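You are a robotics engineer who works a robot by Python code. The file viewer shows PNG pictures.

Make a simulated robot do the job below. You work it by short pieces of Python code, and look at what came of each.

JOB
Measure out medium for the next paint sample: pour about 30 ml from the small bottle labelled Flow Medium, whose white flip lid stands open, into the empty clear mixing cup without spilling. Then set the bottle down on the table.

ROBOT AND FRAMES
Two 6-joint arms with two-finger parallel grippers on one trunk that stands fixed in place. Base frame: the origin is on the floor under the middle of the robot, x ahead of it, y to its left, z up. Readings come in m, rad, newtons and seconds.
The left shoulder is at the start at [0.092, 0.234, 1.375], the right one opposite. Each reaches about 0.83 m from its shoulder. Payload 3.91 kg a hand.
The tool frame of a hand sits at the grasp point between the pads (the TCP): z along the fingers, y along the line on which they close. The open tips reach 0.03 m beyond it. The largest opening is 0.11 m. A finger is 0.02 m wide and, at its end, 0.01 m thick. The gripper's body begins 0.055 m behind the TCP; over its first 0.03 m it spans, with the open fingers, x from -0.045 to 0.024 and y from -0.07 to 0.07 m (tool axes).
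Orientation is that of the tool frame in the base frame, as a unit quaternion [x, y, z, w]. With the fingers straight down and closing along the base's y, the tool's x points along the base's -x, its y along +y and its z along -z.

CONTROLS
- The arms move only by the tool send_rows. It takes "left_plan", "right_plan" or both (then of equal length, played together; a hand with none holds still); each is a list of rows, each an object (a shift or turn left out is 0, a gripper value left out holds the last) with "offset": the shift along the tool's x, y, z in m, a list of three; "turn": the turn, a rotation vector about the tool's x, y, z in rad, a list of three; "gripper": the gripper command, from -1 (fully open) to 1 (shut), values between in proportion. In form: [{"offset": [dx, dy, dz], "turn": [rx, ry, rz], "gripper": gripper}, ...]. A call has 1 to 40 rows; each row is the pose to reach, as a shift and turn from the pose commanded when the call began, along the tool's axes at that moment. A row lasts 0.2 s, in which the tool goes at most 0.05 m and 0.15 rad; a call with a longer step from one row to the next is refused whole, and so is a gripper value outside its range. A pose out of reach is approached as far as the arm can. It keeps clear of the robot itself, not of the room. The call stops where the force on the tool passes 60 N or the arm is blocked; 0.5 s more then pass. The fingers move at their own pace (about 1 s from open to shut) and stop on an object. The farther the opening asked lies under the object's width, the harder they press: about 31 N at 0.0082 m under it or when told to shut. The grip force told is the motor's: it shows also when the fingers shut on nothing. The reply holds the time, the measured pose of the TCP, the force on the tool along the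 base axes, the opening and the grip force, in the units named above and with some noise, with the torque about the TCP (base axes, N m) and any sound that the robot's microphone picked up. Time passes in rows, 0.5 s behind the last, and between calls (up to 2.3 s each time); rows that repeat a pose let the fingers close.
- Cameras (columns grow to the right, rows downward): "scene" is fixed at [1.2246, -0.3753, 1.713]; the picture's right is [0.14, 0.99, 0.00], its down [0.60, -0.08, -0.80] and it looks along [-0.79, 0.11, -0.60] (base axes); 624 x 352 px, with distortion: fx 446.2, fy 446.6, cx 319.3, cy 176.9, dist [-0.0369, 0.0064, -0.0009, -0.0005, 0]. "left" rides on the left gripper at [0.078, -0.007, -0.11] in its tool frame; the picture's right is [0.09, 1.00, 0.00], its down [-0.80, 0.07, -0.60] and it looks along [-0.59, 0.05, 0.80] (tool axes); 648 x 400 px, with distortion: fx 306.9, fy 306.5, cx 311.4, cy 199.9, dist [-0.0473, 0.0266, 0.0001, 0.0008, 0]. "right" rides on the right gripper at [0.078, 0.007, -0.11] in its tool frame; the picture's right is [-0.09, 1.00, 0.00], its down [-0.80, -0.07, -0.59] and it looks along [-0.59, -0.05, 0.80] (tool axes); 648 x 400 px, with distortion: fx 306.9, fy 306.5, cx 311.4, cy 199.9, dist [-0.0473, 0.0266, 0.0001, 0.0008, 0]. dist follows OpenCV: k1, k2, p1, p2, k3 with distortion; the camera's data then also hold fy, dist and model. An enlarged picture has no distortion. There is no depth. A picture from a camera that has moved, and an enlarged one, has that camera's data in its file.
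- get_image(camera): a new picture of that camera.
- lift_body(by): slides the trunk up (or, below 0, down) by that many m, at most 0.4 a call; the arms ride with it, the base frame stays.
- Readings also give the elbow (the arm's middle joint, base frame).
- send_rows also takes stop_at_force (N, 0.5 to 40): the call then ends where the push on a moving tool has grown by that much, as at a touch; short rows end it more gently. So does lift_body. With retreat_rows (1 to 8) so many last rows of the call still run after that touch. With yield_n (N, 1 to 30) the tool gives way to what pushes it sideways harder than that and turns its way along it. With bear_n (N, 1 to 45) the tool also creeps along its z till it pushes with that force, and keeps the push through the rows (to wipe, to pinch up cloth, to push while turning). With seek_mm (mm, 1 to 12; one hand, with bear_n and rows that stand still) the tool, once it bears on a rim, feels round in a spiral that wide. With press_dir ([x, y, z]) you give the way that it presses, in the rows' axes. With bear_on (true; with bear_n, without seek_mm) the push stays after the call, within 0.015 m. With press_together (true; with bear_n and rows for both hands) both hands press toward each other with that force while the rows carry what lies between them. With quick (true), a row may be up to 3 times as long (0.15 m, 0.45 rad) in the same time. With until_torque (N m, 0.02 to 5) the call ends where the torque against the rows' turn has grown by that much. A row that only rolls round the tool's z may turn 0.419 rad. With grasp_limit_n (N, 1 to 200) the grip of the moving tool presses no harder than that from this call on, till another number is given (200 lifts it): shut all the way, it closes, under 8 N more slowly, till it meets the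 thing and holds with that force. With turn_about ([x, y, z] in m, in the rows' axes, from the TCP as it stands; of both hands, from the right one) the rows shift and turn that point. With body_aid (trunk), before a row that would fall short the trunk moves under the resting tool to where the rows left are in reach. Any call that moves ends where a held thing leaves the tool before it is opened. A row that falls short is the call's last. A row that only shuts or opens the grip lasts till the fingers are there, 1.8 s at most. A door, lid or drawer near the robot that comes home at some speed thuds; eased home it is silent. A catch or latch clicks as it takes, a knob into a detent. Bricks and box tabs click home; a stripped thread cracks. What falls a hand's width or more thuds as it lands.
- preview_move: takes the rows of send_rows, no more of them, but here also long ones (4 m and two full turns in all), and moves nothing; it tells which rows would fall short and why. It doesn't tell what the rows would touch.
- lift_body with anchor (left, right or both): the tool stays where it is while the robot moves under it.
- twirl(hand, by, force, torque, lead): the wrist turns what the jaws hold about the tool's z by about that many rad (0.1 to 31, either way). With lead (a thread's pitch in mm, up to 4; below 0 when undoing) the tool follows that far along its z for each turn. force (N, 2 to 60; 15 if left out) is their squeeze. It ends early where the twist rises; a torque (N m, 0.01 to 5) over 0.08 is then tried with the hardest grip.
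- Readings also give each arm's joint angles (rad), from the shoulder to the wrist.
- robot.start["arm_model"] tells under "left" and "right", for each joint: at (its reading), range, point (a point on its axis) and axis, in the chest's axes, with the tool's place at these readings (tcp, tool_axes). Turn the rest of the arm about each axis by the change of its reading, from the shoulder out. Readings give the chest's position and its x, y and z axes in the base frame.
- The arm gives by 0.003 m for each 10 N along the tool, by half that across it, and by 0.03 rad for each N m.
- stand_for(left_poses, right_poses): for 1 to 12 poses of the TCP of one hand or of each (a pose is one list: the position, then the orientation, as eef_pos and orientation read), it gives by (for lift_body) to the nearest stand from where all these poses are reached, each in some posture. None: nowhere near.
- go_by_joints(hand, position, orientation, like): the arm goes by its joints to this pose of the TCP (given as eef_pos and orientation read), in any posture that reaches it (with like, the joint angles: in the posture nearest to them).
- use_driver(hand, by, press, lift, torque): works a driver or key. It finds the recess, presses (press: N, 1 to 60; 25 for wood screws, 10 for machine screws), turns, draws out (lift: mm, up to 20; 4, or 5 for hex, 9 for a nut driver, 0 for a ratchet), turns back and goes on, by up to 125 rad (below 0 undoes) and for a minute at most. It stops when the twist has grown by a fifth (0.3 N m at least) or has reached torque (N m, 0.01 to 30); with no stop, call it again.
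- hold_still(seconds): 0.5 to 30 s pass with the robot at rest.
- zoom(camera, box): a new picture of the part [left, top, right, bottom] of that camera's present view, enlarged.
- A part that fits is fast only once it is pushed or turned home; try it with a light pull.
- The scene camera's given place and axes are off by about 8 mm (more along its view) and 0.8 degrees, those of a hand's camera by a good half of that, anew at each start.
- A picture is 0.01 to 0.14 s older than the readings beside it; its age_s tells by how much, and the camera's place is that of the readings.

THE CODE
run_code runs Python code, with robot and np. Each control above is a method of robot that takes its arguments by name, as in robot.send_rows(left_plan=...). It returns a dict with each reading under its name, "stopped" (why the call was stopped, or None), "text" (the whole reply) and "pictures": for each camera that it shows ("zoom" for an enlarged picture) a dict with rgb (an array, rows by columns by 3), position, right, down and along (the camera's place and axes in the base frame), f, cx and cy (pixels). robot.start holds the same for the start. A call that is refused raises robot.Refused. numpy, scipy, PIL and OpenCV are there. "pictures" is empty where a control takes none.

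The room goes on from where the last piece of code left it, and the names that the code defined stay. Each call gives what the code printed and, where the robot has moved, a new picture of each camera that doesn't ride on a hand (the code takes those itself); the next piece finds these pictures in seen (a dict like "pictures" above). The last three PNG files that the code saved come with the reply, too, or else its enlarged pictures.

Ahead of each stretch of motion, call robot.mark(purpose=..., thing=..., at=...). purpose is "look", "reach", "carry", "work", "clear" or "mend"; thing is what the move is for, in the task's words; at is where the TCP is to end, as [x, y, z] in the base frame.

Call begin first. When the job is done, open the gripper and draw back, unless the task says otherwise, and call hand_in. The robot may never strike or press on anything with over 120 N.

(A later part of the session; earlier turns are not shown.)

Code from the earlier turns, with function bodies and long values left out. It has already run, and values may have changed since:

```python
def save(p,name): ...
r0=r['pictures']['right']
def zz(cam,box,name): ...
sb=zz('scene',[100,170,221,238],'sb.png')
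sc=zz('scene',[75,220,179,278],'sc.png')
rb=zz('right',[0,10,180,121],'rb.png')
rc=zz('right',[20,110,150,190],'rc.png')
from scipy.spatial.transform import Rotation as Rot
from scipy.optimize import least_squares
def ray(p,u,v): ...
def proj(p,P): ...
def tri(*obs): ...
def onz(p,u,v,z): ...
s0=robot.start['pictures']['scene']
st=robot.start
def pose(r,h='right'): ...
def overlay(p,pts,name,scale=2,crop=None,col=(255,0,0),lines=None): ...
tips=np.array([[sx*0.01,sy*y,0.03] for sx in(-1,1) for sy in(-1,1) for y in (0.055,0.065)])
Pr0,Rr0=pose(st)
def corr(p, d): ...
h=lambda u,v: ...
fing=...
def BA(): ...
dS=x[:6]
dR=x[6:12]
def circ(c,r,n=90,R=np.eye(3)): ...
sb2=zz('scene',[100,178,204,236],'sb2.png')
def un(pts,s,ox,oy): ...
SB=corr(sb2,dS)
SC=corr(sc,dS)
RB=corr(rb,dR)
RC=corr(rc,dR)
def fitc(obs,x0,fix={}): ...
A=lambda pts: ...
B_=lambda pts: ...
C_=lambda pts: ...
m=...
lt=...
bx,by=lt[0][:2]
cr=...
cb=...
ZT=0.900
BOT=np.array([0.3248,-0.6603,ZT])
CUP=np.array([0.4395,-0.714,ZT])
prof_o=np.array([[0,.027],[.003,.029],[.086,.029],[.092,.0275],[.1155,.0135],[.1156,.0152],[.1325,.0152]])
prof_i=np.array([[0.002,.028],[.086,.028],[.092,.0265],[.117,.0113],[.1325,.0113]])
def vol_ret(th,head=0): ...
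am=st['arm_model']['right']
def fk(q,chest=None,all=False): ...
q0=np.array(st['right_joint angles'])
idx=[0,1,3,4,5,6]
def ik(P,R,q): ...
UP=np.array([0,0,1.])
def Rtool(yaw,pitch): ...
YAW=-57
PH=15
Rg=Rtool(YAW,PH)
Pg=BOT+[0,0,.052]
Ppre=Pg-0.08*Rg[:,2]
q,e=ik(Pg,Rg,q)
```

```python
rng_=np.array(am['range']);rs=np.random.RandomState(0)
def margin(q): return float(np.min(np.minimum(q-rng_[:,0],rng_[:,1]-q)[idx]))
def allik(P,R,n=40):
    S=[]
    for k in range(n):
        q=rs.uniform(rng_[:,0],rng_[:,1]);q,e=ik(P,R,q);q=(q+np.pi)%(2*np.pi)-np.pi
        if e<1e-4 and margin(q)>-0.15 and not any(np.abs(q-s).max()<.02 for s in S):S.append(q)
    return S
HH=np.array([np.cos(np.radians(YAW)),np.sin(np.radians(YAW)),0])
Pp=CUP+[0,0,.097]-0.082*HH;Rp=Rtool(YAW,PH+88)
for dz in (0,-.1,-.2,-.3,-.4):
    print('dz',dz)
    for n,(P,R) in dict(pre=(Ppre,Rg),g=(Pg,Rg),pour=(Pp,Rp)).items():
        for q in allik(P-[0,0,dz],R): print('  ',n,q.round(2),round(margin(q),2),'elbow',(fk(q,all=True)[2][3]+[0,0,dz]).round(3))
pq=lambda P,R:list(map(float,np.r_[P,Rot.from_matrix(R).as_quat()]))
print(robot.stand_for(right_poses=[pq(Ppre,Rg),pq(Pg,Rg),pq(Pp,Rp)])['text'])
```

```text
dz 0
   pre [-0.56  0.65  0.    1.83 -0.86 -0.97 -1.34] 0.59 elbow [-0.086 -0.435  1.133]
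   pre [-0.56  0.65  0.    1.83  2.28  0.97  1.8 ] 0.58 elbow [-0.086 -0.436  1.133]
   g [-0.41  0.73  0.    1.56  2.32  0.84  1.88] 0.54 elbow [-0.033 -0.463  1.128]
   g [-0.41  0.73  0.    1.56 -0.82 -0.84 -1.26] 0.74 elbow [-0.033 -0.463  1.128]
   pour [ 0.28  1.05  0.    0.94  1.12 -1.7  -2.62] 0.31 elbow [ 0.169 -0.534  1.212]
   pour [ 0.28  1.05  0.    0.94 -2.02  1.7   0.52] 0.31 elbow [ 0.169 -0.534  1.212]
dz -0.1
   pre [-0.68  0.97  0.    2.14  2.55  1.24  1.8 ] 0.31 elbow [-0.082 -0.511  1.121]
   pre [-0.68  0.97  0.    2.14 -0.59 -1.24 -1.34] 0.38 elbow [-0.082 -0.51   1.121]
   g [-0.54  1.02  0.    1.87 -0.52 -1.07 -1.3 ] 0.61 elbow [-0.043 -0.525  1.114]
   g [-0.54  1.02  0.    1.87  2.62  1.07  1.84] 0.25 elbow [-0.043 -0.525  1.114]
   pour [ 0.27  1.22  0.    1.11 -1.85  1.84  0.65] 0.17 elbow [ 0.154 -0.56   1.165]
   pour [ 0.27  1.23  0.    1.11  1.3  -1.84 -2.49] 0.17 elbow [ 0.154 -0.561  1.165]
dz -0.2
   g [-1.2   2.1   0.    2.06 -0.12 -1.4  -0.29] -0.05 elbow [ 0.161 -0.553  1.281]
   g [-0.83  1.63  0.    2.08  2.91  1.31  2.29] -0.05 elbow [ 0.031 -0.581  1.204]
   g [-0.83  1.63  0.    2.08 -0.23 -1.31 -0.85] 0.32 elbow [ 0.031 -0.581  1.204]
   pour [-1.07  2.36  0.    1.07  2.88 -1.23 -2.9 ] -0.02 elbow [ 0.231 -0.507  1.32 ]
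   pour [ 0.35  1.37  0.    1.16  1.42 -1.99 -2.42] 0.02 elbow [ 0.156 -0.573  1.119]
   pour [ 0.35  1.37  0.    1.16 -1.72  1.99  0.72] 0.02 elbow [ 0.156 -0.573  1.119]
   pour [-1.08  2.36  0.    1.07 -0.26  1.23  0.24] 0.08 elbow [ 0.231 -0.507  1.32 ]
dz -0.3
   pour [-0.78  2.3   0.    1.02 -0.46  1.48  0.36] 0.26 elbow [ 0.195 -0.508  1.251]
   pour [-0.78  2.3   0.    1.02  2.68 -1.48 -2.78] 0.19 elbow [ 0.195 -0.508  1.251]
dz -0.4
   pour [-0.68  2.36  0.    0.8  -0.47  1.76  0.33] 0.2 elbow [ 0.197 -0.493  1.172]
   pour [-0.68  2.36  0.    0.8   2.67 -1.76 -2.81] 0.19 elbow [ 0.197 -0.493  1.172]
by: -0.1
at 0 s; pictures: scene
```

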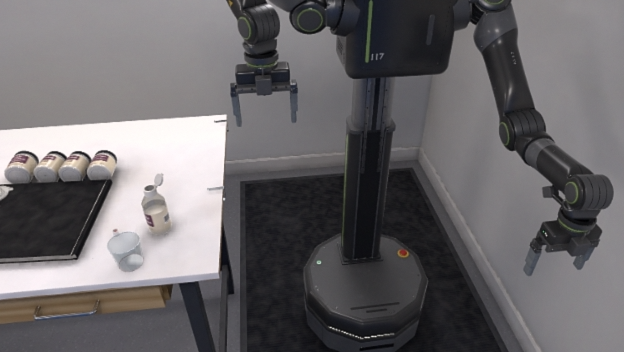

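```python
prof_o=np.array([[0,.027],[.003,.029],[.090,.029],[.095,.0275],[.1155,.0150],[.1156,.0152],[.1325,.0152]])
Ppre=Pg-0.095*Rg[:,2]+[0,0,0.015]
qpre,e=ik(Ppre,Rg,np.array([-.56,.65,0,1.83,-.86,-.97,-1.34]));print(Ppre,qpre,e)
for s in np.linspace(0,1,13):
    P,R,pts=fk(q0+(qpre-q0)*s,all=True);print(round(s,2),P.round(3),R[:,2].round(2),'elbow',pts[3].round(2),'wrist',pts[5].round(2))
GH=0.052;HL=0.1325;RL=0.0113
def bottle_axes(yaw,tilt):
    y,t=np.radians(yaw),np.radians(tilt);hh=np.array([np.cos(y),np.sin(y),0])
    ez=np.cos(t)*UP+np.sin(t)*hh;ex=np.cos(t)*hh-np.sin(t)*UP;return np.stack([ex,np.cross(ez,ex),ez],1)
def tcp_from_lip(L,yaw,tilt):
    Bx=bottle_axes(yaw,tilt);return L-Bx@np.array([RL,0,HL-GH]),Rtool(yaw,PH+tilt)
q,e=ik(Pg,Rg,qpre)
for P,t in [(Pg,0),(Pg+[0,0,.04],0),(Pg+[.02,0,.05],15),(Pg+[.05,0,.05],30),(Pg+[.07,0,.05],45)]:
    q,e=ik(P,Rtool(YAW,PH+t),q);print(t,P,q.round(2),round(margin(q),2),round(e,4))
for t,hz in [(55,.05),(65,.035),(75,.025),(85,.02),(92,.02),(98,.02)]:
    P,R=tcp_from_lip(CUP+[0,0,.07+hz]-0.006*HH,YAW,t);q,e=ik(P,R,q);print(t,P,q.round(2),round(margin(q),2),round(e,4))
```

```text
[ 0.2748 -0.5833  0.9916] [-0.6063  0.6624  0.      1.9284 -0.8341 -1.0216 -1.3738] 2.288721202597468e-12
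0.0 [ 0.336 -0.363  1.232] [ 0.  0. -1.] elbow [ 0.15 -0.47  1.62] wrist [ 0.34 -0.36  1.42]
0.08 [ 0.354 -0.392  1.213] [ 0.1  -0.02 -0.99] elbow [ 0.14 -0.51  1.58] wrist [ 0.34 -0.39  1.4 ]
0.17 [ 0.371 -0.421  1.193] [ 0.21 -0.05 -0.98] elbow [ 0.13 -0.54  1.54] wrist [ 0.33 -0.41  1.38]
0.25 [ 0.386 -0.449  1.172] [ 0.31 -0.09 -0.95] elbow [ 0.11 -0.56  1.5 ] wrist [ 0.33 -0.43  1.35]
0.33 [ 0.397 -0.478  1.15 ] [ 0.41 -0.14 -0.9 ] elbow [ 0.09 -0.57  1.45] wrist [ 0.32 -0.45  1.32]
0.42 [ 0.402 -0.505  1.129] [ 0.49 -0.21 -0.84] elbow [ 0.07 -0.58  1.41] wrist [ 0.31 -0.47  1.29]
0.5 [ 0.401 -0.531  1.107] [ 0.56 -0.29 -0.78] elbow [ 0.05 -0.58  1.36] wrist [ 0.29 -0.48  1.25]
0.58 [ 0.393 -0.554  1.085] [ 0.61 -0.38 -0.7 ] elbow [ 0.02 -0.58  1.32] wrist [ 0.28 -0.48  1.22]
0.67 [ 0.379 -0.573  1.064] [ 0.63 -0.47 -0.62] elbow [-0.   -0.56  1.27] wrist [ 0.26 -0.48  1.18]
0.75 [ 0.359 -0.587  1.043] [ 0.63 -0.57 -0.53] elbow [-0.03 -0.54  1.24] wrist [ 0.24 -0.48  1.14]
0.83 [ 0.334 -0.594  1.024] [ 0.61 -0.66 -0.44] elbow [-0.05 -0.51  1.2 ] wrist [ 0.22 -0.47  1.11]
0.92 [ 0.305 -0.593  1.007] [ 0.57 -0.74 -0.35] elbow [-0.08 -0.48  1.17] wrist [ 0.2  -0.45  1.07]
1.0 [ 0.275 -0.583  0.992] [ 0.53 -0.81 -0.26] elbow [-0.1  -0.44  1.14] wrist [ 0.17 -0.43  1.04]
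0 [ 0.3248 -0.6603  0.952 ] [-0.41  0.73  0.    1.56 -0.82 -0.84 -1.26] 0.74 0.0
0 [ 0.3248 -0.6603  0.992 ] [-0.46  0.83  0.    1.69 -0.69 -0.93 -1.31] 0.69 0.0
15 [ 0.3448 -0.6603  1.002 ] [-0.43  0.99  0.    1.77 -0.19 -0.98 -1.54] 0.72 0.0
30 [ 0.3748 -0.6603  1.002 ] [-0.31  1.08  0.    1.71  0.27 -1.03 -1.79] 0.81 0.0
45 [ 0.3948 -0.6603  1.002 ] [-0.16  1.13  0.    1.57  0.66 -1.13 -2.05] 0.87 0.0
55 [ 0.3968 -0.6482  0.9831] [-0.08  1.08  0.    1.47  0.81 -1.23 -2.19] 0.78 0.0
65 [ 0.3939 -0.6438  0.9812] [-0.01  1.09  0.    1.36  0.97 -1.35 -2.32] 0.66 0.0
75 [ 0.3923 -0.6413  0.9851] [ 0.09  1.08  0.    1.22  1.08 -1.49 -2.44] 0.52 0.0
85 [ 0.392  -0.6409  0.9942] [ 0.21  1.06  0.    1.04  1.13 -1.65 -2.56] 0.36 0.0
92 [ 0.3926 -0.6418  1.0041] [ 0.32  1.05  0.    0.88  1.13 -1.77 -2.65] 0.24 0.0
98 [ 0.3937 -0.6434  1.0124] [ 0.43  1.03  0.    0.7   1.08 -1.86 -2.74] 0.15 0.0
at 0 s; pictures: none, as the robot has not moved
```

```python
from scipy.spatial import cKDTree
def box(x,y,z,s=.005):
    return np.array(np.meshgrid(*[np.linspace(a,b,max(2,int(abs(b-a)/s)+1)) for a,b in (x,y,z)])).reshape(3,-1).T
def gripper_pts(w=.11):
    return np.r_[box((-.01,.01),(w/2,w/2+.015),(-.055,.03)),box((-.01,.01),(-w/2-.015,-w/2),(-.055,.03)),
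      box((-.024,.024),(-.07,.07),(-.11,-.055),.008),box((-.045,-.024),(-.018,.018),(-.1,-.055),.008),box((-.045,.045),(-.05,.05),(-.235,-.11),.01),box((.06,.105),(-.03,.03),(-.14,-.1),.008)]
def bottle_pts():
    L=[circ([0,0,z],np.interp(z,*prof_o.T),36) for z in np.linspace(0,.1325,40)]
    for s in np.linspace(0,1,8):
        for yy in np.linspace(-.016,.016,7):
            for tk in (0,-.005): L.append([[-.015-.024*s+tk,yy,.1325+.027*s+tk]])
    return np.concatenate(L)
BP=bottle_pts();B0=BOT+BP@bottle_axes(YAW,0).T
CP=np.concatenate([circ(CUP+[0,0,z],.028+.008*z/.07,60) for z in np.linspace(0,.07,15)])
T=cKDTree(np.r_[B0,CP]);G=gripper_pts()
for d,up in [(.12,.01),(.14,.01),(.16,.01),(.18,.0),(.18,.02),(.2,0)]:
    Pq=Pg-d*Rg[:,2]+[0,0,up];qq,e=ik(Pq,Rg,qpre);c=[];zm=[]
    for s in np.linspace(0,1,41):
        P,R=fk(q0+(qq-q0)*s);W=P+G@R.T;c.append(T.query(W)[0].min());zm.append(W[:,2].min())
    print(d,up,Pq,qq.round(2),round(margin(qq),2),'clear',round(min(c),3),'zmin',round(min(zm),3),fk(qq,all=True)[2][[3,5]].round(2).tolist())
W=Pg+G@Rg.T;print('at grasp zmin',W[:,2].min(), 'cam-lid',T.query(Pg+box((.06,.105),(-.03,.03),(-.14,-.1))@Rg.T)[0].min())
print('wall foot',onz(s0,300,170,0),onz(s0,240,174,0),'table back',onz(s0,226,115,ZT),'clips',onz(s0,208,189,ZT+.005),onz(s0,223,187,ZT+.005))
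```

```text
0.12 0.01 [ 0.2617 -0.5631  0.9931] [-0.64  0.61  0.    1.98 -0.88 -1.03 -1.4 ] 0.51 clear 0.013 zmin 0.964 [[-0.11, -0.42, 1.14], [0.16, -0.41, 1.04]]
0.14 0.01 [ 0.2511 -0.5469  0.9982] [-0.68  0.56  0.    2.04 -0.91 -1.04 -1.42] 0.48 clear 0.031 zmin 0.968 [[-0.12, -0.41, 1.14], [0.15, -0.39, 1.05]]
0.16 0.01 [ 0.2406 -0.5307  1.0034] [-0.71  0.52  0.    2.09 -0.94 -1.04 -1.45] 0.43 clear 0.048 zmin 0.966 [[-0.14, -0.39, 1.14], [0.14, -0.38, 1.05]]
0.18 0.0 [ 0.2301 -0.5145  0.9986] [-0.73  0.44  0.    2.1  -1.   -1.   -1.46] 0.41 clear 0.061 zmin 0.958 [[-0.15, -0.36, 1.13], [0.13, -0.36, 1.05]]
0.18 0.02 [ 0.2301 -0.5145  1.0186] [-0.75  0.48  0.    2.17 -0.95 -1.05 -1.5 ] 0.35 clear 0.069 zmin 0.97 [[-0.15, -0.38, 1.14], [0.13, -0.36, 1.07]]
0.2 0 [ 0.2196 -0.4983  1.0038] [-0.77  0.38  0.    2.14 -1.04 -0.99 -1.49] 0.37 clear 0.079 zmin 0.956 [[-0.16, -0.34, 1.13], [0.12, -0.34, 1.05]]
at grasp zmin 0.9227683852976306 cam-lid 0.031061674878106307
wall foot [-1.1031 -0.1778  0.    ] [-1.1129 -0.5636  0.    ] table back [-0.2593 -0.5171  0.9   ] clips [ 0.1825 -0.556   0.905 ] [ 0.179  -0.5131  0.905 ]
at 0 s; pictures: none, as the robot has not moved
```

```python
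Ppre=Pg-.16*Rg[:,2]+[0,0,.01];qpre,e=ik(Ppre,Rg,qpre)
robot.mark(purpose='reach',thing='Flow Medium bottle',at=[float(v) for v in Pg])
r=robot.go_by_joints(hand='right',position=[float(v) for v in Ppre],orientation=[float(v) for v in Rot.from_matrix(Rg).as_quat()],like=[float(v) for v in qpre])
print(r['text'])
ri=robot.get_image(camera='right');r1=ri['pictures']['right'];save(r1,'r1.png')
```

```text
t: 4.8
left_eef_pos: [0.6399, 0.2344, 0.9844]
left_orientation: [0.001, 1.0, 0.002, -0.001]
left_force: [0.4, -0.1, -0.1]
left_moment: [-0.02, -0.01, -0.01]
left_grip_width: 0.1101
left_gripper_force: 0.0
left_joint angles: [0.775, 0.155, 0.0, 0.998, 0.185, -1.756, 0.101]
left_elbow: [0.3506, 0.2602, 1.1393]
right_eef_pos: [0.2413, -0.5322, 1.0049]
right_orientation: [0.697, -0.379, 0.536, 0.29]
right_force: [-0.7, 0.2, -0.4]
right_moment: [0.02, 0.05, -0.03]
right_grip_width: 0.1102
right_gripper_force: 0.0
right_joint angles: [-0.719, 0.511, 0.0, 2.086, -0.956, -1.03, -1.436]
right_elbow: [-0.1383, -0.3904, 1.1359]
trunk travel left (down, up): [-0.865, 0.075]
chest position: [0.0043, -0.0017, 1.373]
chest axes: [[1.0, 0.0, -0.0026], [0.0, 1.0, 0.0009], [0.0026, -0.0009, 1.0]]
at 5 s; pictures: scene, r1.png
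```

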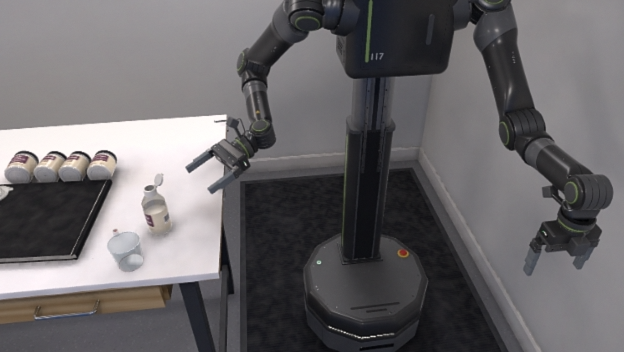

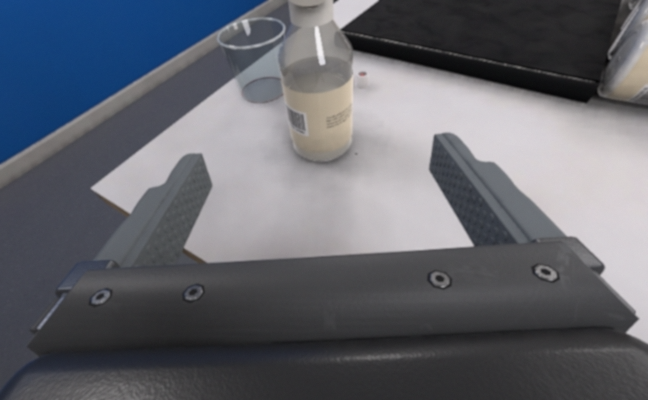

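```python
r1z=zz('right',[160,0,440,173],'r1z.png')
R1=corr(r1z,dR)
overlay(R1,None,'a.png',lines=[circ(BOT+[0,0,z],r) for z,r in [(.002,.029),(.0737,.0292),(.1155,.0152)]]+[circ(CUP+[0,0,.0696],.0352),circ(CUP+[0,0,.0014],.0277)])
overlay(R1,None,'b.png')
g1=zz('scene',[130,120,290,210],'g1.png');P1,R1t=pose(ri)
overlay(corr(g1,dS),P1+tips@R1t.T,'c.png')
```

```text
r1z.png {'position': array([ 0.188 , -0.4638,  1.1065]), 'right': array([-0.8469, -0.5243, -0.0878]), 'down': array([-0.3651,  0.6938, -0.6208]), 'along': array([ 0.3865, -0.4937, -0.7791]), 'f': 687.7, 'cx': 350.8, 'cy': 458.1, 'age_s': 0.041} (398, 648, 3)
g1.png {'position': array([ 1.2246, -0.3753,  1.713 ]), 'right': array([0.1378, 0.9905, 0.    ]), 'down': array([ 0.5985, -0.0833, -0.7968]), 'along': array([-0.7892,  0.1098, -0.6043]), 'f': 1726.9, 'cx': 737.3, 'cy': 221.1, 'age_s': 0.041} (350, 624, 3)
Traceback (most recent call last):
  File "code15", line 6, in <module>
    g1=zz('scene',[130,120,290,210],'g1.png');P1,R1t=pose(ri)
                                                     ~~~~^^^^
  File "code6", line 3, in pose
    def pose(r,h='right'): return np.array(r[h+'_eef_pos']),Rot.from_quat(r[h+'_orientation']).as_matrix()
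                                           ~^^^^^^^^^^^^^^
KeyError: 'right_eef_pos'
at 5 s; pictures: a.png, b.png, g1.png
```

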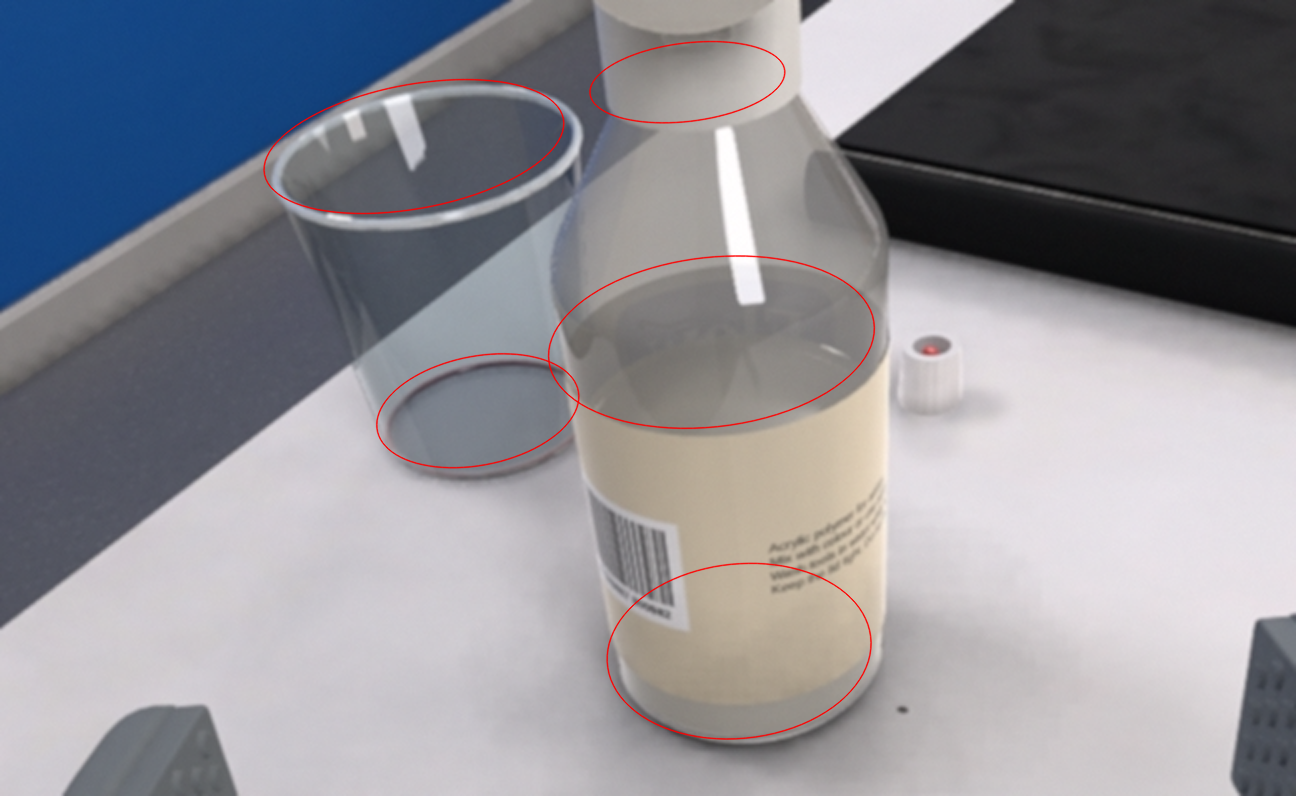

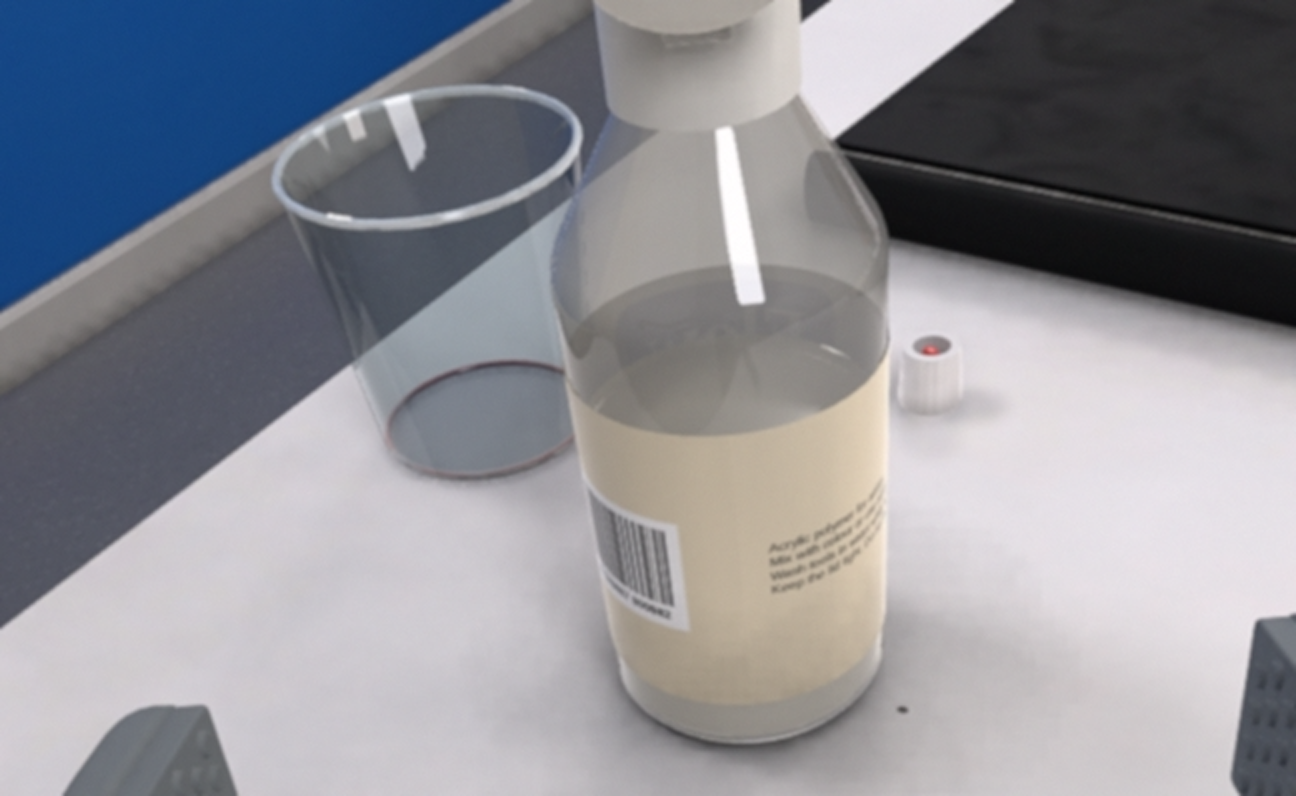

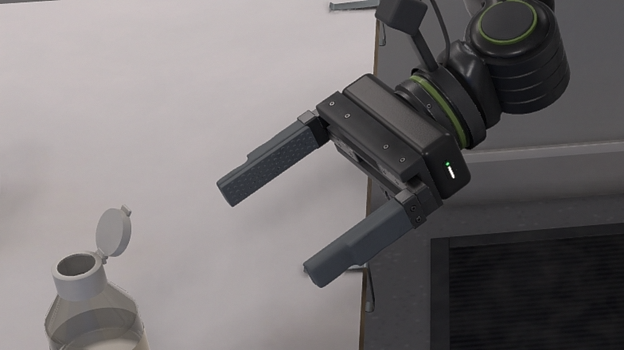

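```python
P1,R1t=pose(r)
fing2=fing+[(g1,'s',(P1,R1t),(1,1),(219,186)),(g1,'s',(P1,R1t),(-1,1),(233,206))]
Aa=lambda pts:(sb2,'s',un(pts,3,180,0)); Bb=lambda pts:(sc,'s',un(pts,3,170,40)); Cc=lambda pts:(rb,'r',un(pts,2,0,0)); Dd=lambda pts:(r1z,'r',un(pts,2,0,0))
circles=[('mouth',0,(1.0325,.0113),[Aa([(266,205),(300,155),(380,133),(440,165),(410,213),(325,239)]),Cc([(50,441),(0,480),(50,575),(135,613),(184,570),(150,497)])]),
('labeltop',0,(.9737,.0292),[Aa([(235,590),(290,638),(380,652),(500,635),(600,583),(660,500),(510,381),(400,398),(300,447),(600,395)]),Cc([(290,222),(400,255),(500,335),(565,430),(585,500),(570,565),(178,330)]),Dd([(580,397),(630,427),(700,435),(780,423),(850,393),(885,358),(750,265),(650,281),(840,281)])]),
('collar',0,(1.0155,.0152),[Aa([(280,332),(350,353),(430,332),(490,278)]),Cc([(150,385),(240,435),(302,535),(280,590)]),Dd([(615,112),(680,130),(750,120),(795,95)])]),
('rim',1,(.9696,.0352),[Bb([(78,365),(130,235),(300,122),(460,93),(600,125),(655,210),(610,335),(450,445),(270,484),(130,450)]),(rc,'r',[(98,195),(175,134),(280,165),(360,245),(375,295),(300,357),(190,325),(125,262)]),Dd([(277,180),(320,127),(400,96),(490,88),(560,108),(578,138),(530,186),(450,215),(370,225),(300,210)])]),
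('cupbase',1,(.9014,.0277),[Bb([(287,700),(330,600),(440,520),(570,490),(680,520),(720,600),(670,705),(560,775),(430,798),(320,770)]),(rc,'r',[(285,115),(340,65),(420,90),(472,160),(420,225),(340,200)]),Dd([(388,430),(420,387),(510,361),(560,370),(410,463),(470,476),(540,460)])])]
pts3=[('spot',True,[(sc,'s',108,232),(rc,'r',44,94)],.5),('corner',True,[(s0,'s',219,273),(r0,'r',235,160),(r1,'r',90,188)],2.),('dot',True,[(rb,'r',*h(547,107)),(r1z,'r',*h(902,709))],.5),('red',False,[(sc,'s',246,67),(rb,'r',47,234),(r1z,'r',*h(931,351))],3.)]
def res(x):
    d={'s':x[:6],'r':x[6:12]}; w,tz,fw,zt=x[12:16]; cen=x[16:20].reshape(2,2); zr=x[20:30].reshape(-1,2); X=x[30:].reshape(-1,3); rr=[]
    rr+=list(d['s']/np.array([.005,.005,.009,.008,.008,.008])); rr+=list(d['r']/np.array([.003,.003,.005,.005,.005,.005]))
    rr+=[(w-.055)/.001,(tz-.03)/.001,(fw-.01)/.001]
    for p,c,(P,R),(sx,sy),uv in fing2:
        q=corr(p,d[c]); rr+=list((proj(q,P+R@np.array([sx*fw,sy*w,tz]))[0]-uv)/p['f']/(0.001 if c=='s' else 0.003))
    for (n,t,o,ww),Xi in zip(pts3,X):
        for p,c,u,v in o: rr+=list((proj(corr(p,d[c]),Xi)[0]-(u,v))/p['f']/(ww*(0.0008 if c=='s' else 0.003)))
        if t: rr.append((Xi[2]-zt)/0.0005)
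    for (n,k,_,obs),(z_,r_) in zip(circles,zr):
        for p,c,pp in obs:
            q=corr(p,d[c])
            for u,v in pp: rr.append((np.linalg.norm(onz(q,u,v,z_)[:2]-cen[k])-r_)/.001)
    return np.array(rr)
x0=np.r_[dS,dR,.055,.03,.01,.9,BOT[:2],CUP[:2],np.ravel([c[2] for c in circles]),np.concatenate([tri(*[(p,u,v) for p,c,u,v in o])[0] for n,t,o,w in pts3])]
s=least_squares(res,x0,x_scale=.003);x=s.x;print(s.cost,len(s.fun));print(x[:6],x[6:12],x[12:16],x[16:20],x[20:30].reshape(-1,2),x[30:].reshape(-1,3),sep='\n')
```

```text
13.310656070200663 161
[ 0.0041  0.0032  0.0083  0.0038  0.0022 -0.0015]
[-0.0017  0.0008  0.0063  0.0037 -0.0046  0.0024]
[0.056  0.0298 0.0096 0.8985]
[ 0.3228 -0.6619  0.4382 -0.7158]
[[1.0317 0.0114]
 [0.9726 0.0292]
 [1.0148 0.0151]
 [0.9684 0.0356]
 [0.8997 0.0279]]
[[ 0.4116 -0.8123  0.8985]
 [ 0.4969 -0.5054  0.8984]
 [ 0.2858 -0.6622  0.8985]
 [ 0.3335 -0.7712  0.912 ]]
at 5 s; pictures: none, as the robot has not moved
```

```python
dS=x[:6].copy();dR=x[6:12].copy();ZT=float(x[15]);BOT=np.r_[x[16:18],ZT];CUP=np.r_[x[18:20],ZT];HL=0.133
Pc,Rc=Ppre.copy(),Rg.copy()
fl=lambda v:[float(a) for a in v]
def mkrows(path):
    rows=[]
    for w in path:
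        d={'offset':fl(Rc.T@(w[0]-Pc)),'turn':fl(Rot.from_matrix(Rc.T@w[1]).as_rotvec())}
        if len(w)>2 and w[2] is not None:d['gripper']=float(w[2])
        rows.append(d)
    return rows
def brief(r):
    P,R=pose(r);print('t',r['t'],'stopped',r['stopped'],'P',P,'err',P-Pc,'rot err deg',np.degrees(Rot.from_matrix(Rc.T@R).as_rotvec()).round(2),'F',r['right_force'],'M',r['right_moment'],'w',r['right_grip_width'],r['right_gripper_force'],'q',r['right_joint angles'])
    for l in r['text'].split('\n'):
        if not l.startswith(('left','right','t:','chest','trunk')):print('  |',l)
def go(path,**k):
    global Pc,Rc
    r=robot.send_rows(right_plan=mkrows(path),**k)
    if r['stopped']: Pc,Rc=pose(r)
    else: Pc,Rc=path[-1][0].copy(),path[-1][1].copy()
    brief(r);return r
sm=lambda s:s*s*(3-2*s)
Pg=BOT+[0,0,GH]
path=[(Pg-(1-u)*.16*Rg[:,2]+(Ppre-(Pg-.16*Rg[:,2]))*(1-u)**2,Rg) for u in sm(np.linspace(0,1,10)[1:])]
path+=[(Pg,Rg,1.0)]
print(robot.preview_move(right_plan=mkrows(path))['text'])
robot.mark(purpose='reach',thing='Flow Medium bottle',at=fl(Pg))
r=go(path,grasp_limit_n=15);rg=r
g2=zz('scene',[90,150,250,280],'g2.png')
r2=robot.get_image(camera='right')['pictures']['right'];save(r2,'r2.png')
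```

```text
every row is in reach
t 10.0 stopped None P [ 0.3225 -0.6619  0.9498] err [-0.0003  0.     -0.0007] rot err deg [-0.19 -0.23 -0.02] F [-0.2, 1.5, -0.4] M [-0.06, 0.02, -0.02] w 0.0573 15.5 q [-0.422, 0.728, 0.0, 1.559, -0.834, -0.834, -1.241]
g2.png {'position': array([ 1.2246, -0.3753,  1.713 ]), 'right': array([0.1378, 0.9905, 0.    ]), 'down': array([ 0.5985, -0.0833, -0.7968]), 'along': array([-0.7892,  0.1098, -0.6043]), 'f': 1190.2, 'cx': 713.6, 'cy': 71.8, 'age_s': 0.03} (350, 624, 3)
at 10 s; pictures: scene, g2.png, r2.png
```

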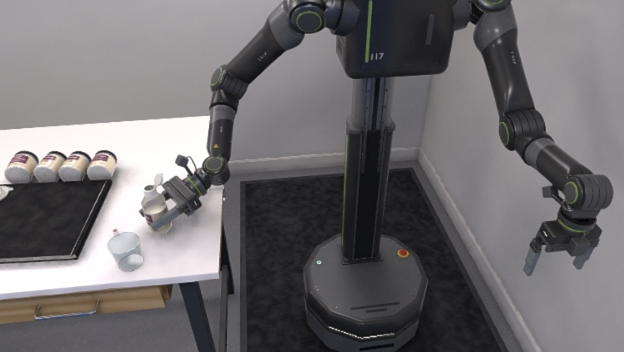

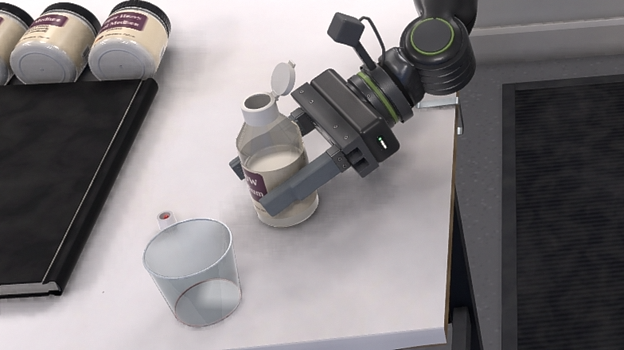

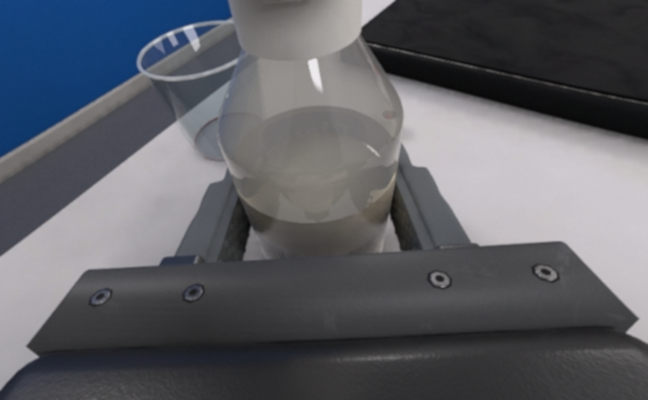

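```python
g3=zz('scene',[100,170,221,238],'g3.png')
overlay(corr(g3,dS),None,'a.png',lines=[circ(BOT+[0,0,z],r) for z,r in [(.002,.029),(.0741,.0292),(HL,.0114)]])
LIP=CUP+[0,0,.070+.021]-0.007*HH
Ppour,_=tcp_from_lip(LIP,YAW,86);print(Ppour)
def carry_path(tend,n):
    out=[]
    for s in np.linspace(0,1,n+1)[1:]:
        uz=sm(min(1,s/.35));ux=sm(np.clip((s-.08)/.55,0,1));ut=sm(np.clip((s-.15)/.85,0,1))
        P=np.r_[Pg[:2]+(Ppour-Pg)[:2]*ux,Pg[2]+(Ppour[2]+.01-Pg[2])*uz-.01*sm(np.clip((s-.5)/.5,0,1))]
        out.append((P,Rtool(YAW,PH+tend*ut),None,tend*ut))
    return out
CP=np.concatenate([circ(CUP+[0,0,z],.028+.0085*z/.07,90) for z in np.linspace(0,.07,20)]);TC=cKDTree(CP)
Bt=((BOT+BP@bottle_axes(YAW,0).T)-Pg)@Rg;G2=gripper_pts(.058)
path=carry_path(72,22)
for w in path[::2]+[(Ppour,Rtool(YAW,PH+t),None,t) for t in (72,80,86,92)]:
    Wb=w[0]+Bt@w[1].T;Wg=w[0]+G2@w[1].T
    print(round(w[3],1),w[0],'bottle-cup',round(TC.query(Wb)[0].min(),3),'grip-cup',round(TC.query(Wg)[0].min(),3),'over table',round(Wb[:,2].min()-ZT,3))
print(robot.preview_move(right_plan=mkrows(path+[(Ppour,Rtool(YAW,PH+t)) for t in (80,86,92,96)]))['text'])
```

```text
g3.png {'position': array([ 1.2246, -0.3753,  1.713 ]), 'right': array([0.1378, 0.9905, 0.    ]), 'down': array([ 0.5985, -0.0833, -0.7968]), 'along': array([-0.7892,  0.1098, -0.6043]), 'f': 2266.9, 'cx': 1124.1, 'cy': 35.6, 'age_s': 0.03} (350, 624, 3)
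[ 0.3899 -0.6415  0.9951]
0.0 [ 0.3228 -0.6619  0.953 ] bottle-cup 0.062 grip-cup 0.045 over table 0.003
0.0 [ 0.3248 -0.6613  0.9689] bottle-cup 0.06 grip-cup 0.042 over table 0.018
1.7 [ 0.3347 -0.6583  0.9897] bottle-cup 0.053 grip-cup 0.042 over table 0.038
7.3 [ 0.3497 -0.6537  1.0038] bottle-cup 0.046 grip-cup 0.042 over table 0.05
16.0 [ 0.3661 -0.6487  1.0051] bottle-cup 0.041 grip-cup 0.04 over table 0.049
26.6 [ 0.3804 -0.6444  1.0051] bottle-cup 0.037 grip-cup 0.038 over table 0.048
38.0 [ 0.3889 -0.6418  1.0042] bottle-cup 0.034 grip-cup 0.037 over table 0.048
49.3 [ 0.3899 -0.6415  1.0021] bottle-cup 0.031 grip-cup 0.038 over table 0.049
59.3 [ 0.3899 -0.6415  0.9994] bottle-cup 0.024 grip-cup 0.04 over table 0.051
67.0 [ 0.3899 -0.6415  0.9969] bottle-cup 0.018 grip-cup 0.043 over table 0.053
71.4 [ 0.3899 -0.6415  0.9953] bottle-cup 0.014 grip-cup 0.046 over table 0.054
72 [ 0.3899 -0.6415  0.9951] bottle-cup 0.013 grip-cup 0.046 over table 0.054
80 [ 0.3899 -0.6415  0.9951] bottle-cup 0.009 grip-cup 0.049 over table 0.06
86 [ 0.3899 -0.6415  0.9951] bottle-cup 0.006 grip-cup 0.051 over table 0.064
92 [ 0.3899 -0.6415  0.9951] bottle-cup 0.003 grip-cup 0.052 over table 0.066
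every row is in reach
at 10 s; pictures: scene, g3.png, a.png
```

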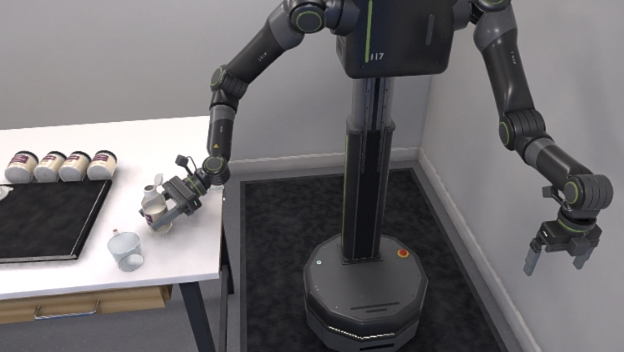

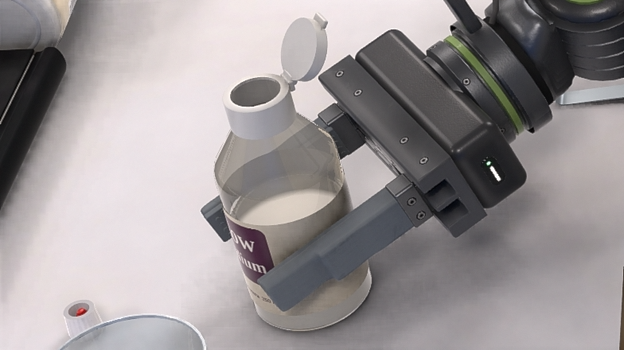

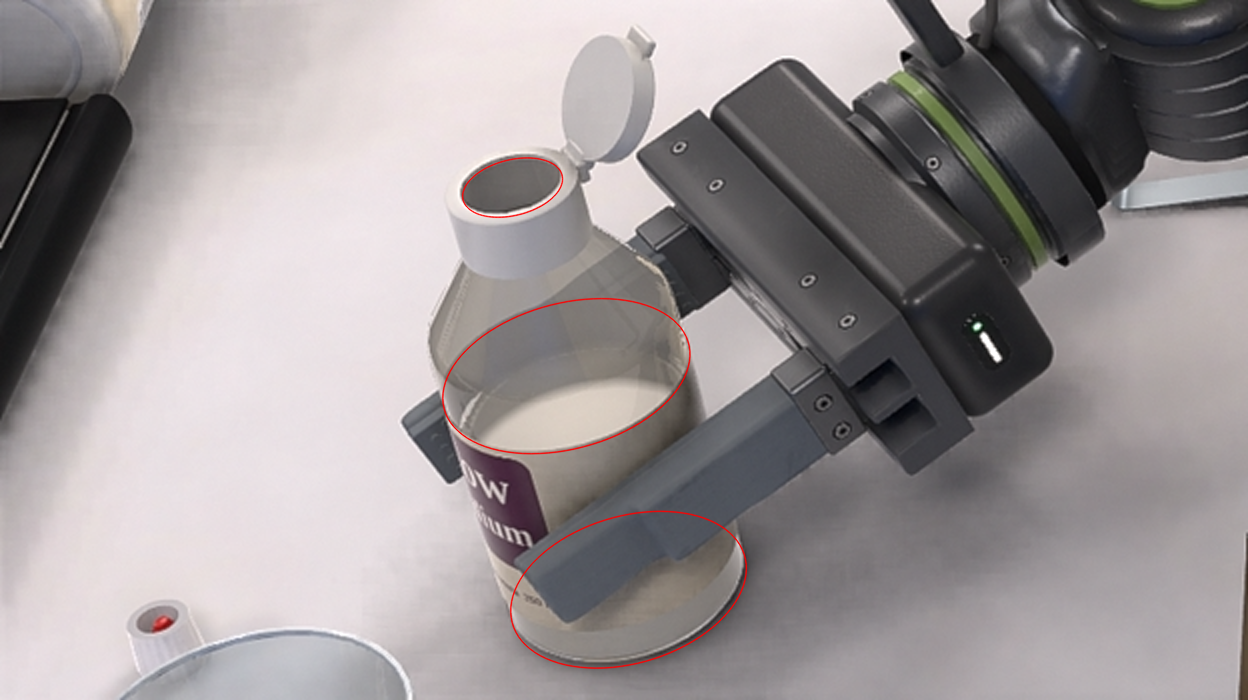

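```python
LIP=CUP+[0,0,.070+.026]-0.008*HH
Ppour,_=tcp_from_lip(LIP,YAW,84);print(Ppour)
path=carry_path(72,22)
robot.mark(purpose='carry',thing='Flow Medium bottle',at=fl(Ppour))
r=go(path);tilt=72
def look(r,n=''):
    global cz,hz
    cz=robot.zoom(camera='scene',box=[60,195,200,274])['pictures']['zoom']
    P,R=pose(r);Bx=R@Rg.T@bottle_axes(YAW,0)
    overlay(corr(cz,dS),None,'a.png',lines=[circ(P+Bx[:,2]*(z-GH),rr,R=Bx) for z,rr in [(.002,.029),(.0741,.0292),(HL,.0114)]])
    hz=robot.get_image(camera='right')['pictures']['right'];save(hz,'b.png')
look(r)
```

```text
[ 0.3893 -0.6405  0.9973]
t 14.9 stopped None P [ 0.3888 -0.6404  0.9972] err [-0.0005  0.0001 -0.0001] rot err deg [-0.05  0.03 -0.03] F [0.5, 0.3, -0.6] M [-0.04, 0.05, -0.01] w 0.0573 15.3 q [0.009, 1.131, 0.0, 1.337, 1.1, -1.44, -2.353]
at 15 s; pictures: scene, a.png, b.png
```

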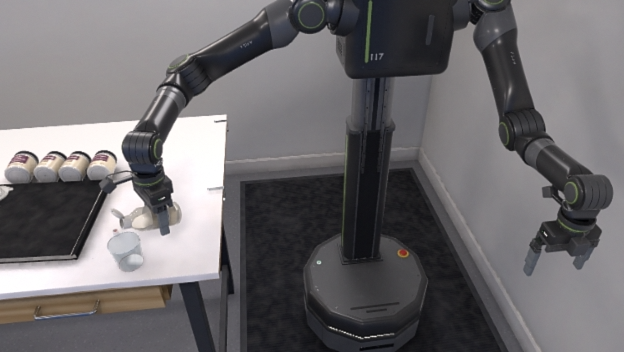

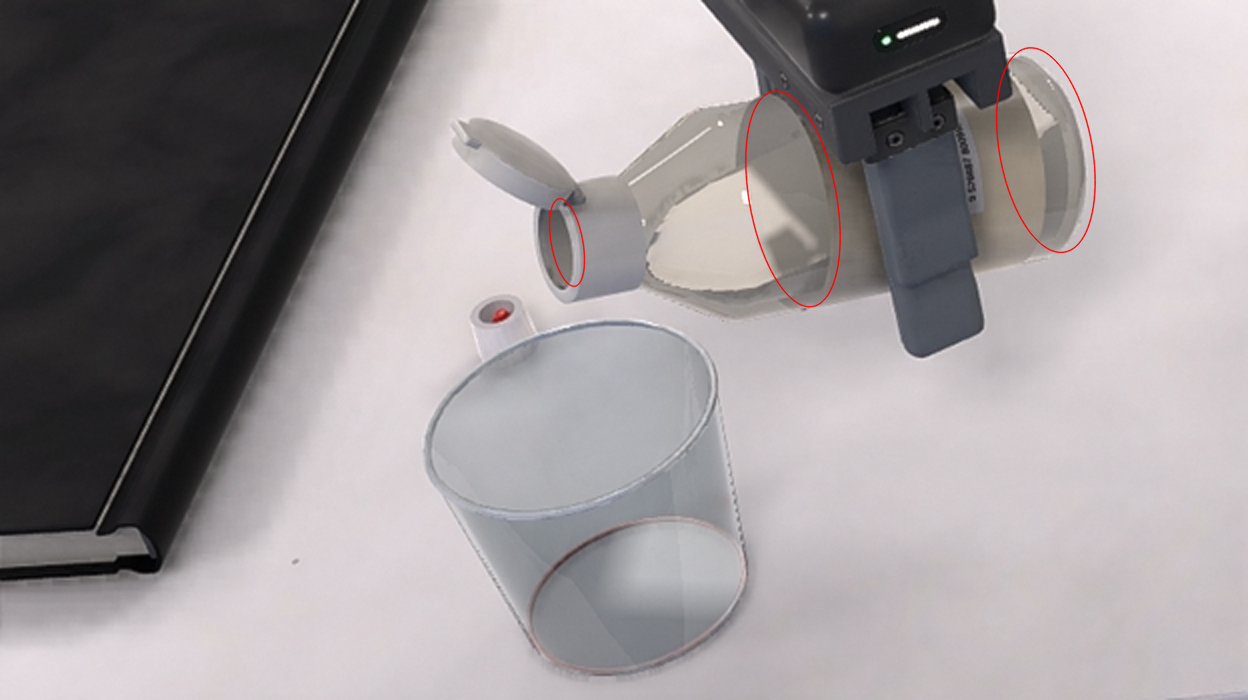

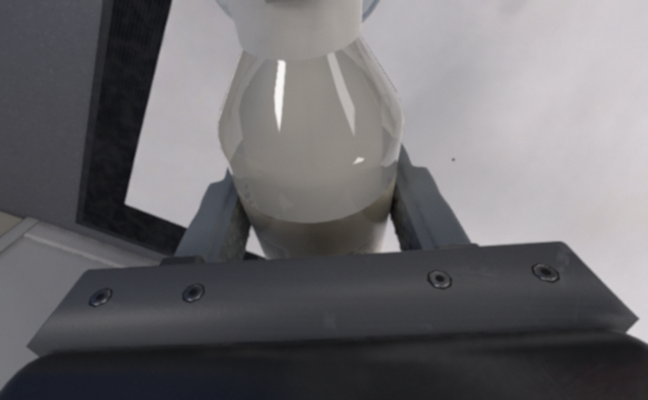

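```python
bz=robot.zoom(camera='scene',box=[95,190,199,248])['pictures']['zoom']
P,R=pose(r);Bx=R@Rg.T@bottle_axes(YAW,0);O=P-Bx[:,2]*GH+np.array([0,-0.003,-0.001])
prof_i=np.array([[0.002,.028],[.092,.028],[.096,.0263],[.1165,.0114],[.133,.0114]])
from scipy.optimize import brentq
def surf(V,th):
    hd=brentq(lambda a:vol_ret(th,a)-V,-.05,.05)
    z=np.linspace(.002,.1325,300); rr=np.interp(z,*prof_i.T);d=(0.0113*np.sin(th)-(0.1325-z)*np.cos(th)-hd)/np.sin(th);m=np.abs(d)<rr;y=np.sqrt(rr[m]**2-d[m]**2)
    L=np.r_[np.c_[d[m],y,z[m]],np.c_[d[m],-y,z[m]][::-1]];print(V,hd);return O+L@Bx.T
overlay(corr(bz,dS),None,'a.png',lines=[surf(V,np.radians(72)) for V in (111,140)]+[circ(O+Bx[:,2]*z,rr,R=Bx) for z,rr in [(.002,.029),(.0741,.0292),(HL,.0114)]])
overlay(bz,None,'b.png')
print([(a,round(float(vol_ret(np.radians(a))),1)) for a in (70,75,78,80,82,83,84,85,86,87,88,89,90,92)])
```

```text
111 -0.016128768040966218
140 -0.010937651802113832
[(70, 209.1), (75, 179.4), (78, 156.6), (80, 140.6), (82, 124.4), (83, 116.3), (84, 108.2), (85, 100.2), (86, 92.2), (87, 84.4), (88, 76.6), (89, 69.1), (90, 61.6), (92, 47.5)]
at 15 s; pictures: a.png, b.png
```

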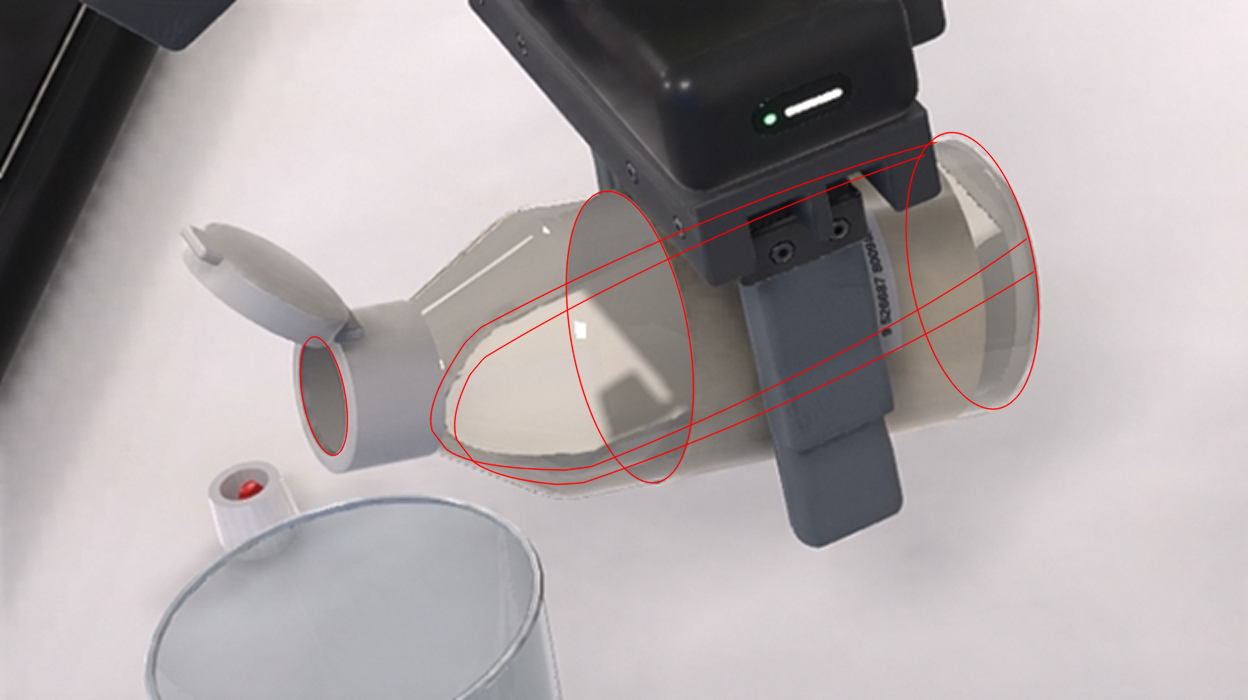

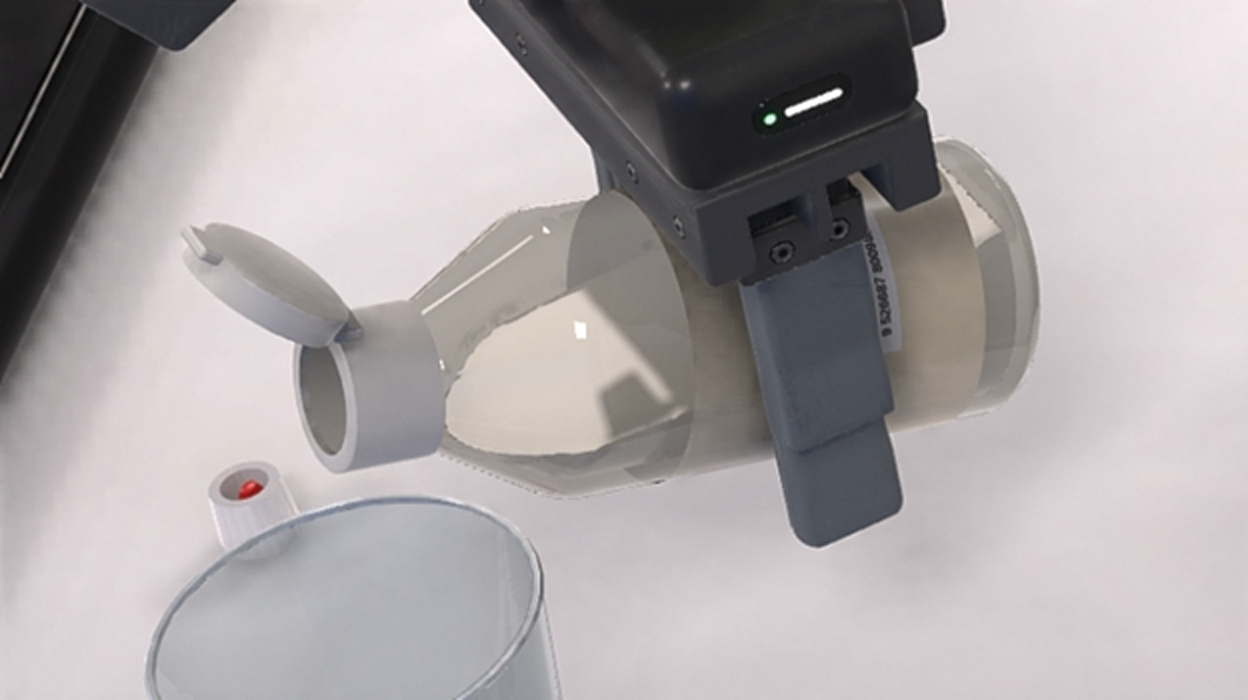

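```python
def pour_pose(t):
    P,R=tcp_from_lip(LIP,YAW,t)
    if t<84: P=Ppour.copy()
    return P,R
def tilt_to(t1,n,ease=True):
    global tilt
    s=np.linspace(0,1,n+1)[1:]
    if ease: s=np.sin(s*np.pi/2)
    r=go([pour_pose(tilt+(t1-tilt)*u) for u in s]);tilt=t1;return r
def cupshot():
    z=robot.zoom(camera='scene',box=[75,216,179,274]);return z['pictures']['zoom'],z
c0,_=cupshot();print(_['text'])
robot.mark(purpose='work',thing='pour Flow Medium into the mixing cup',at=fl(Ppour))
r=tilt_to(82.5,12)
c1,_=cupshot();overlay(c1,None,'a.png',scale=3,crop=(160,0,480,350))
```

```text
5.86 times; it has an f, cx and cy of its own
t 18.0 stopped None P [ 0.389  -0.6407  0.9969] err [-0.0003 -0.0002 -0.0004] rot err deg [-0.04  0.21 -0.01] F [-0.1, 0.2, -1.8] M [0.01, -0.01, 0.0] w 0.0573 15.6 q [0.131, 1.096, 0.0, 1.15, 1.162, -1.6, -2.491]
at 18 s; pictures: scene, a.png
```

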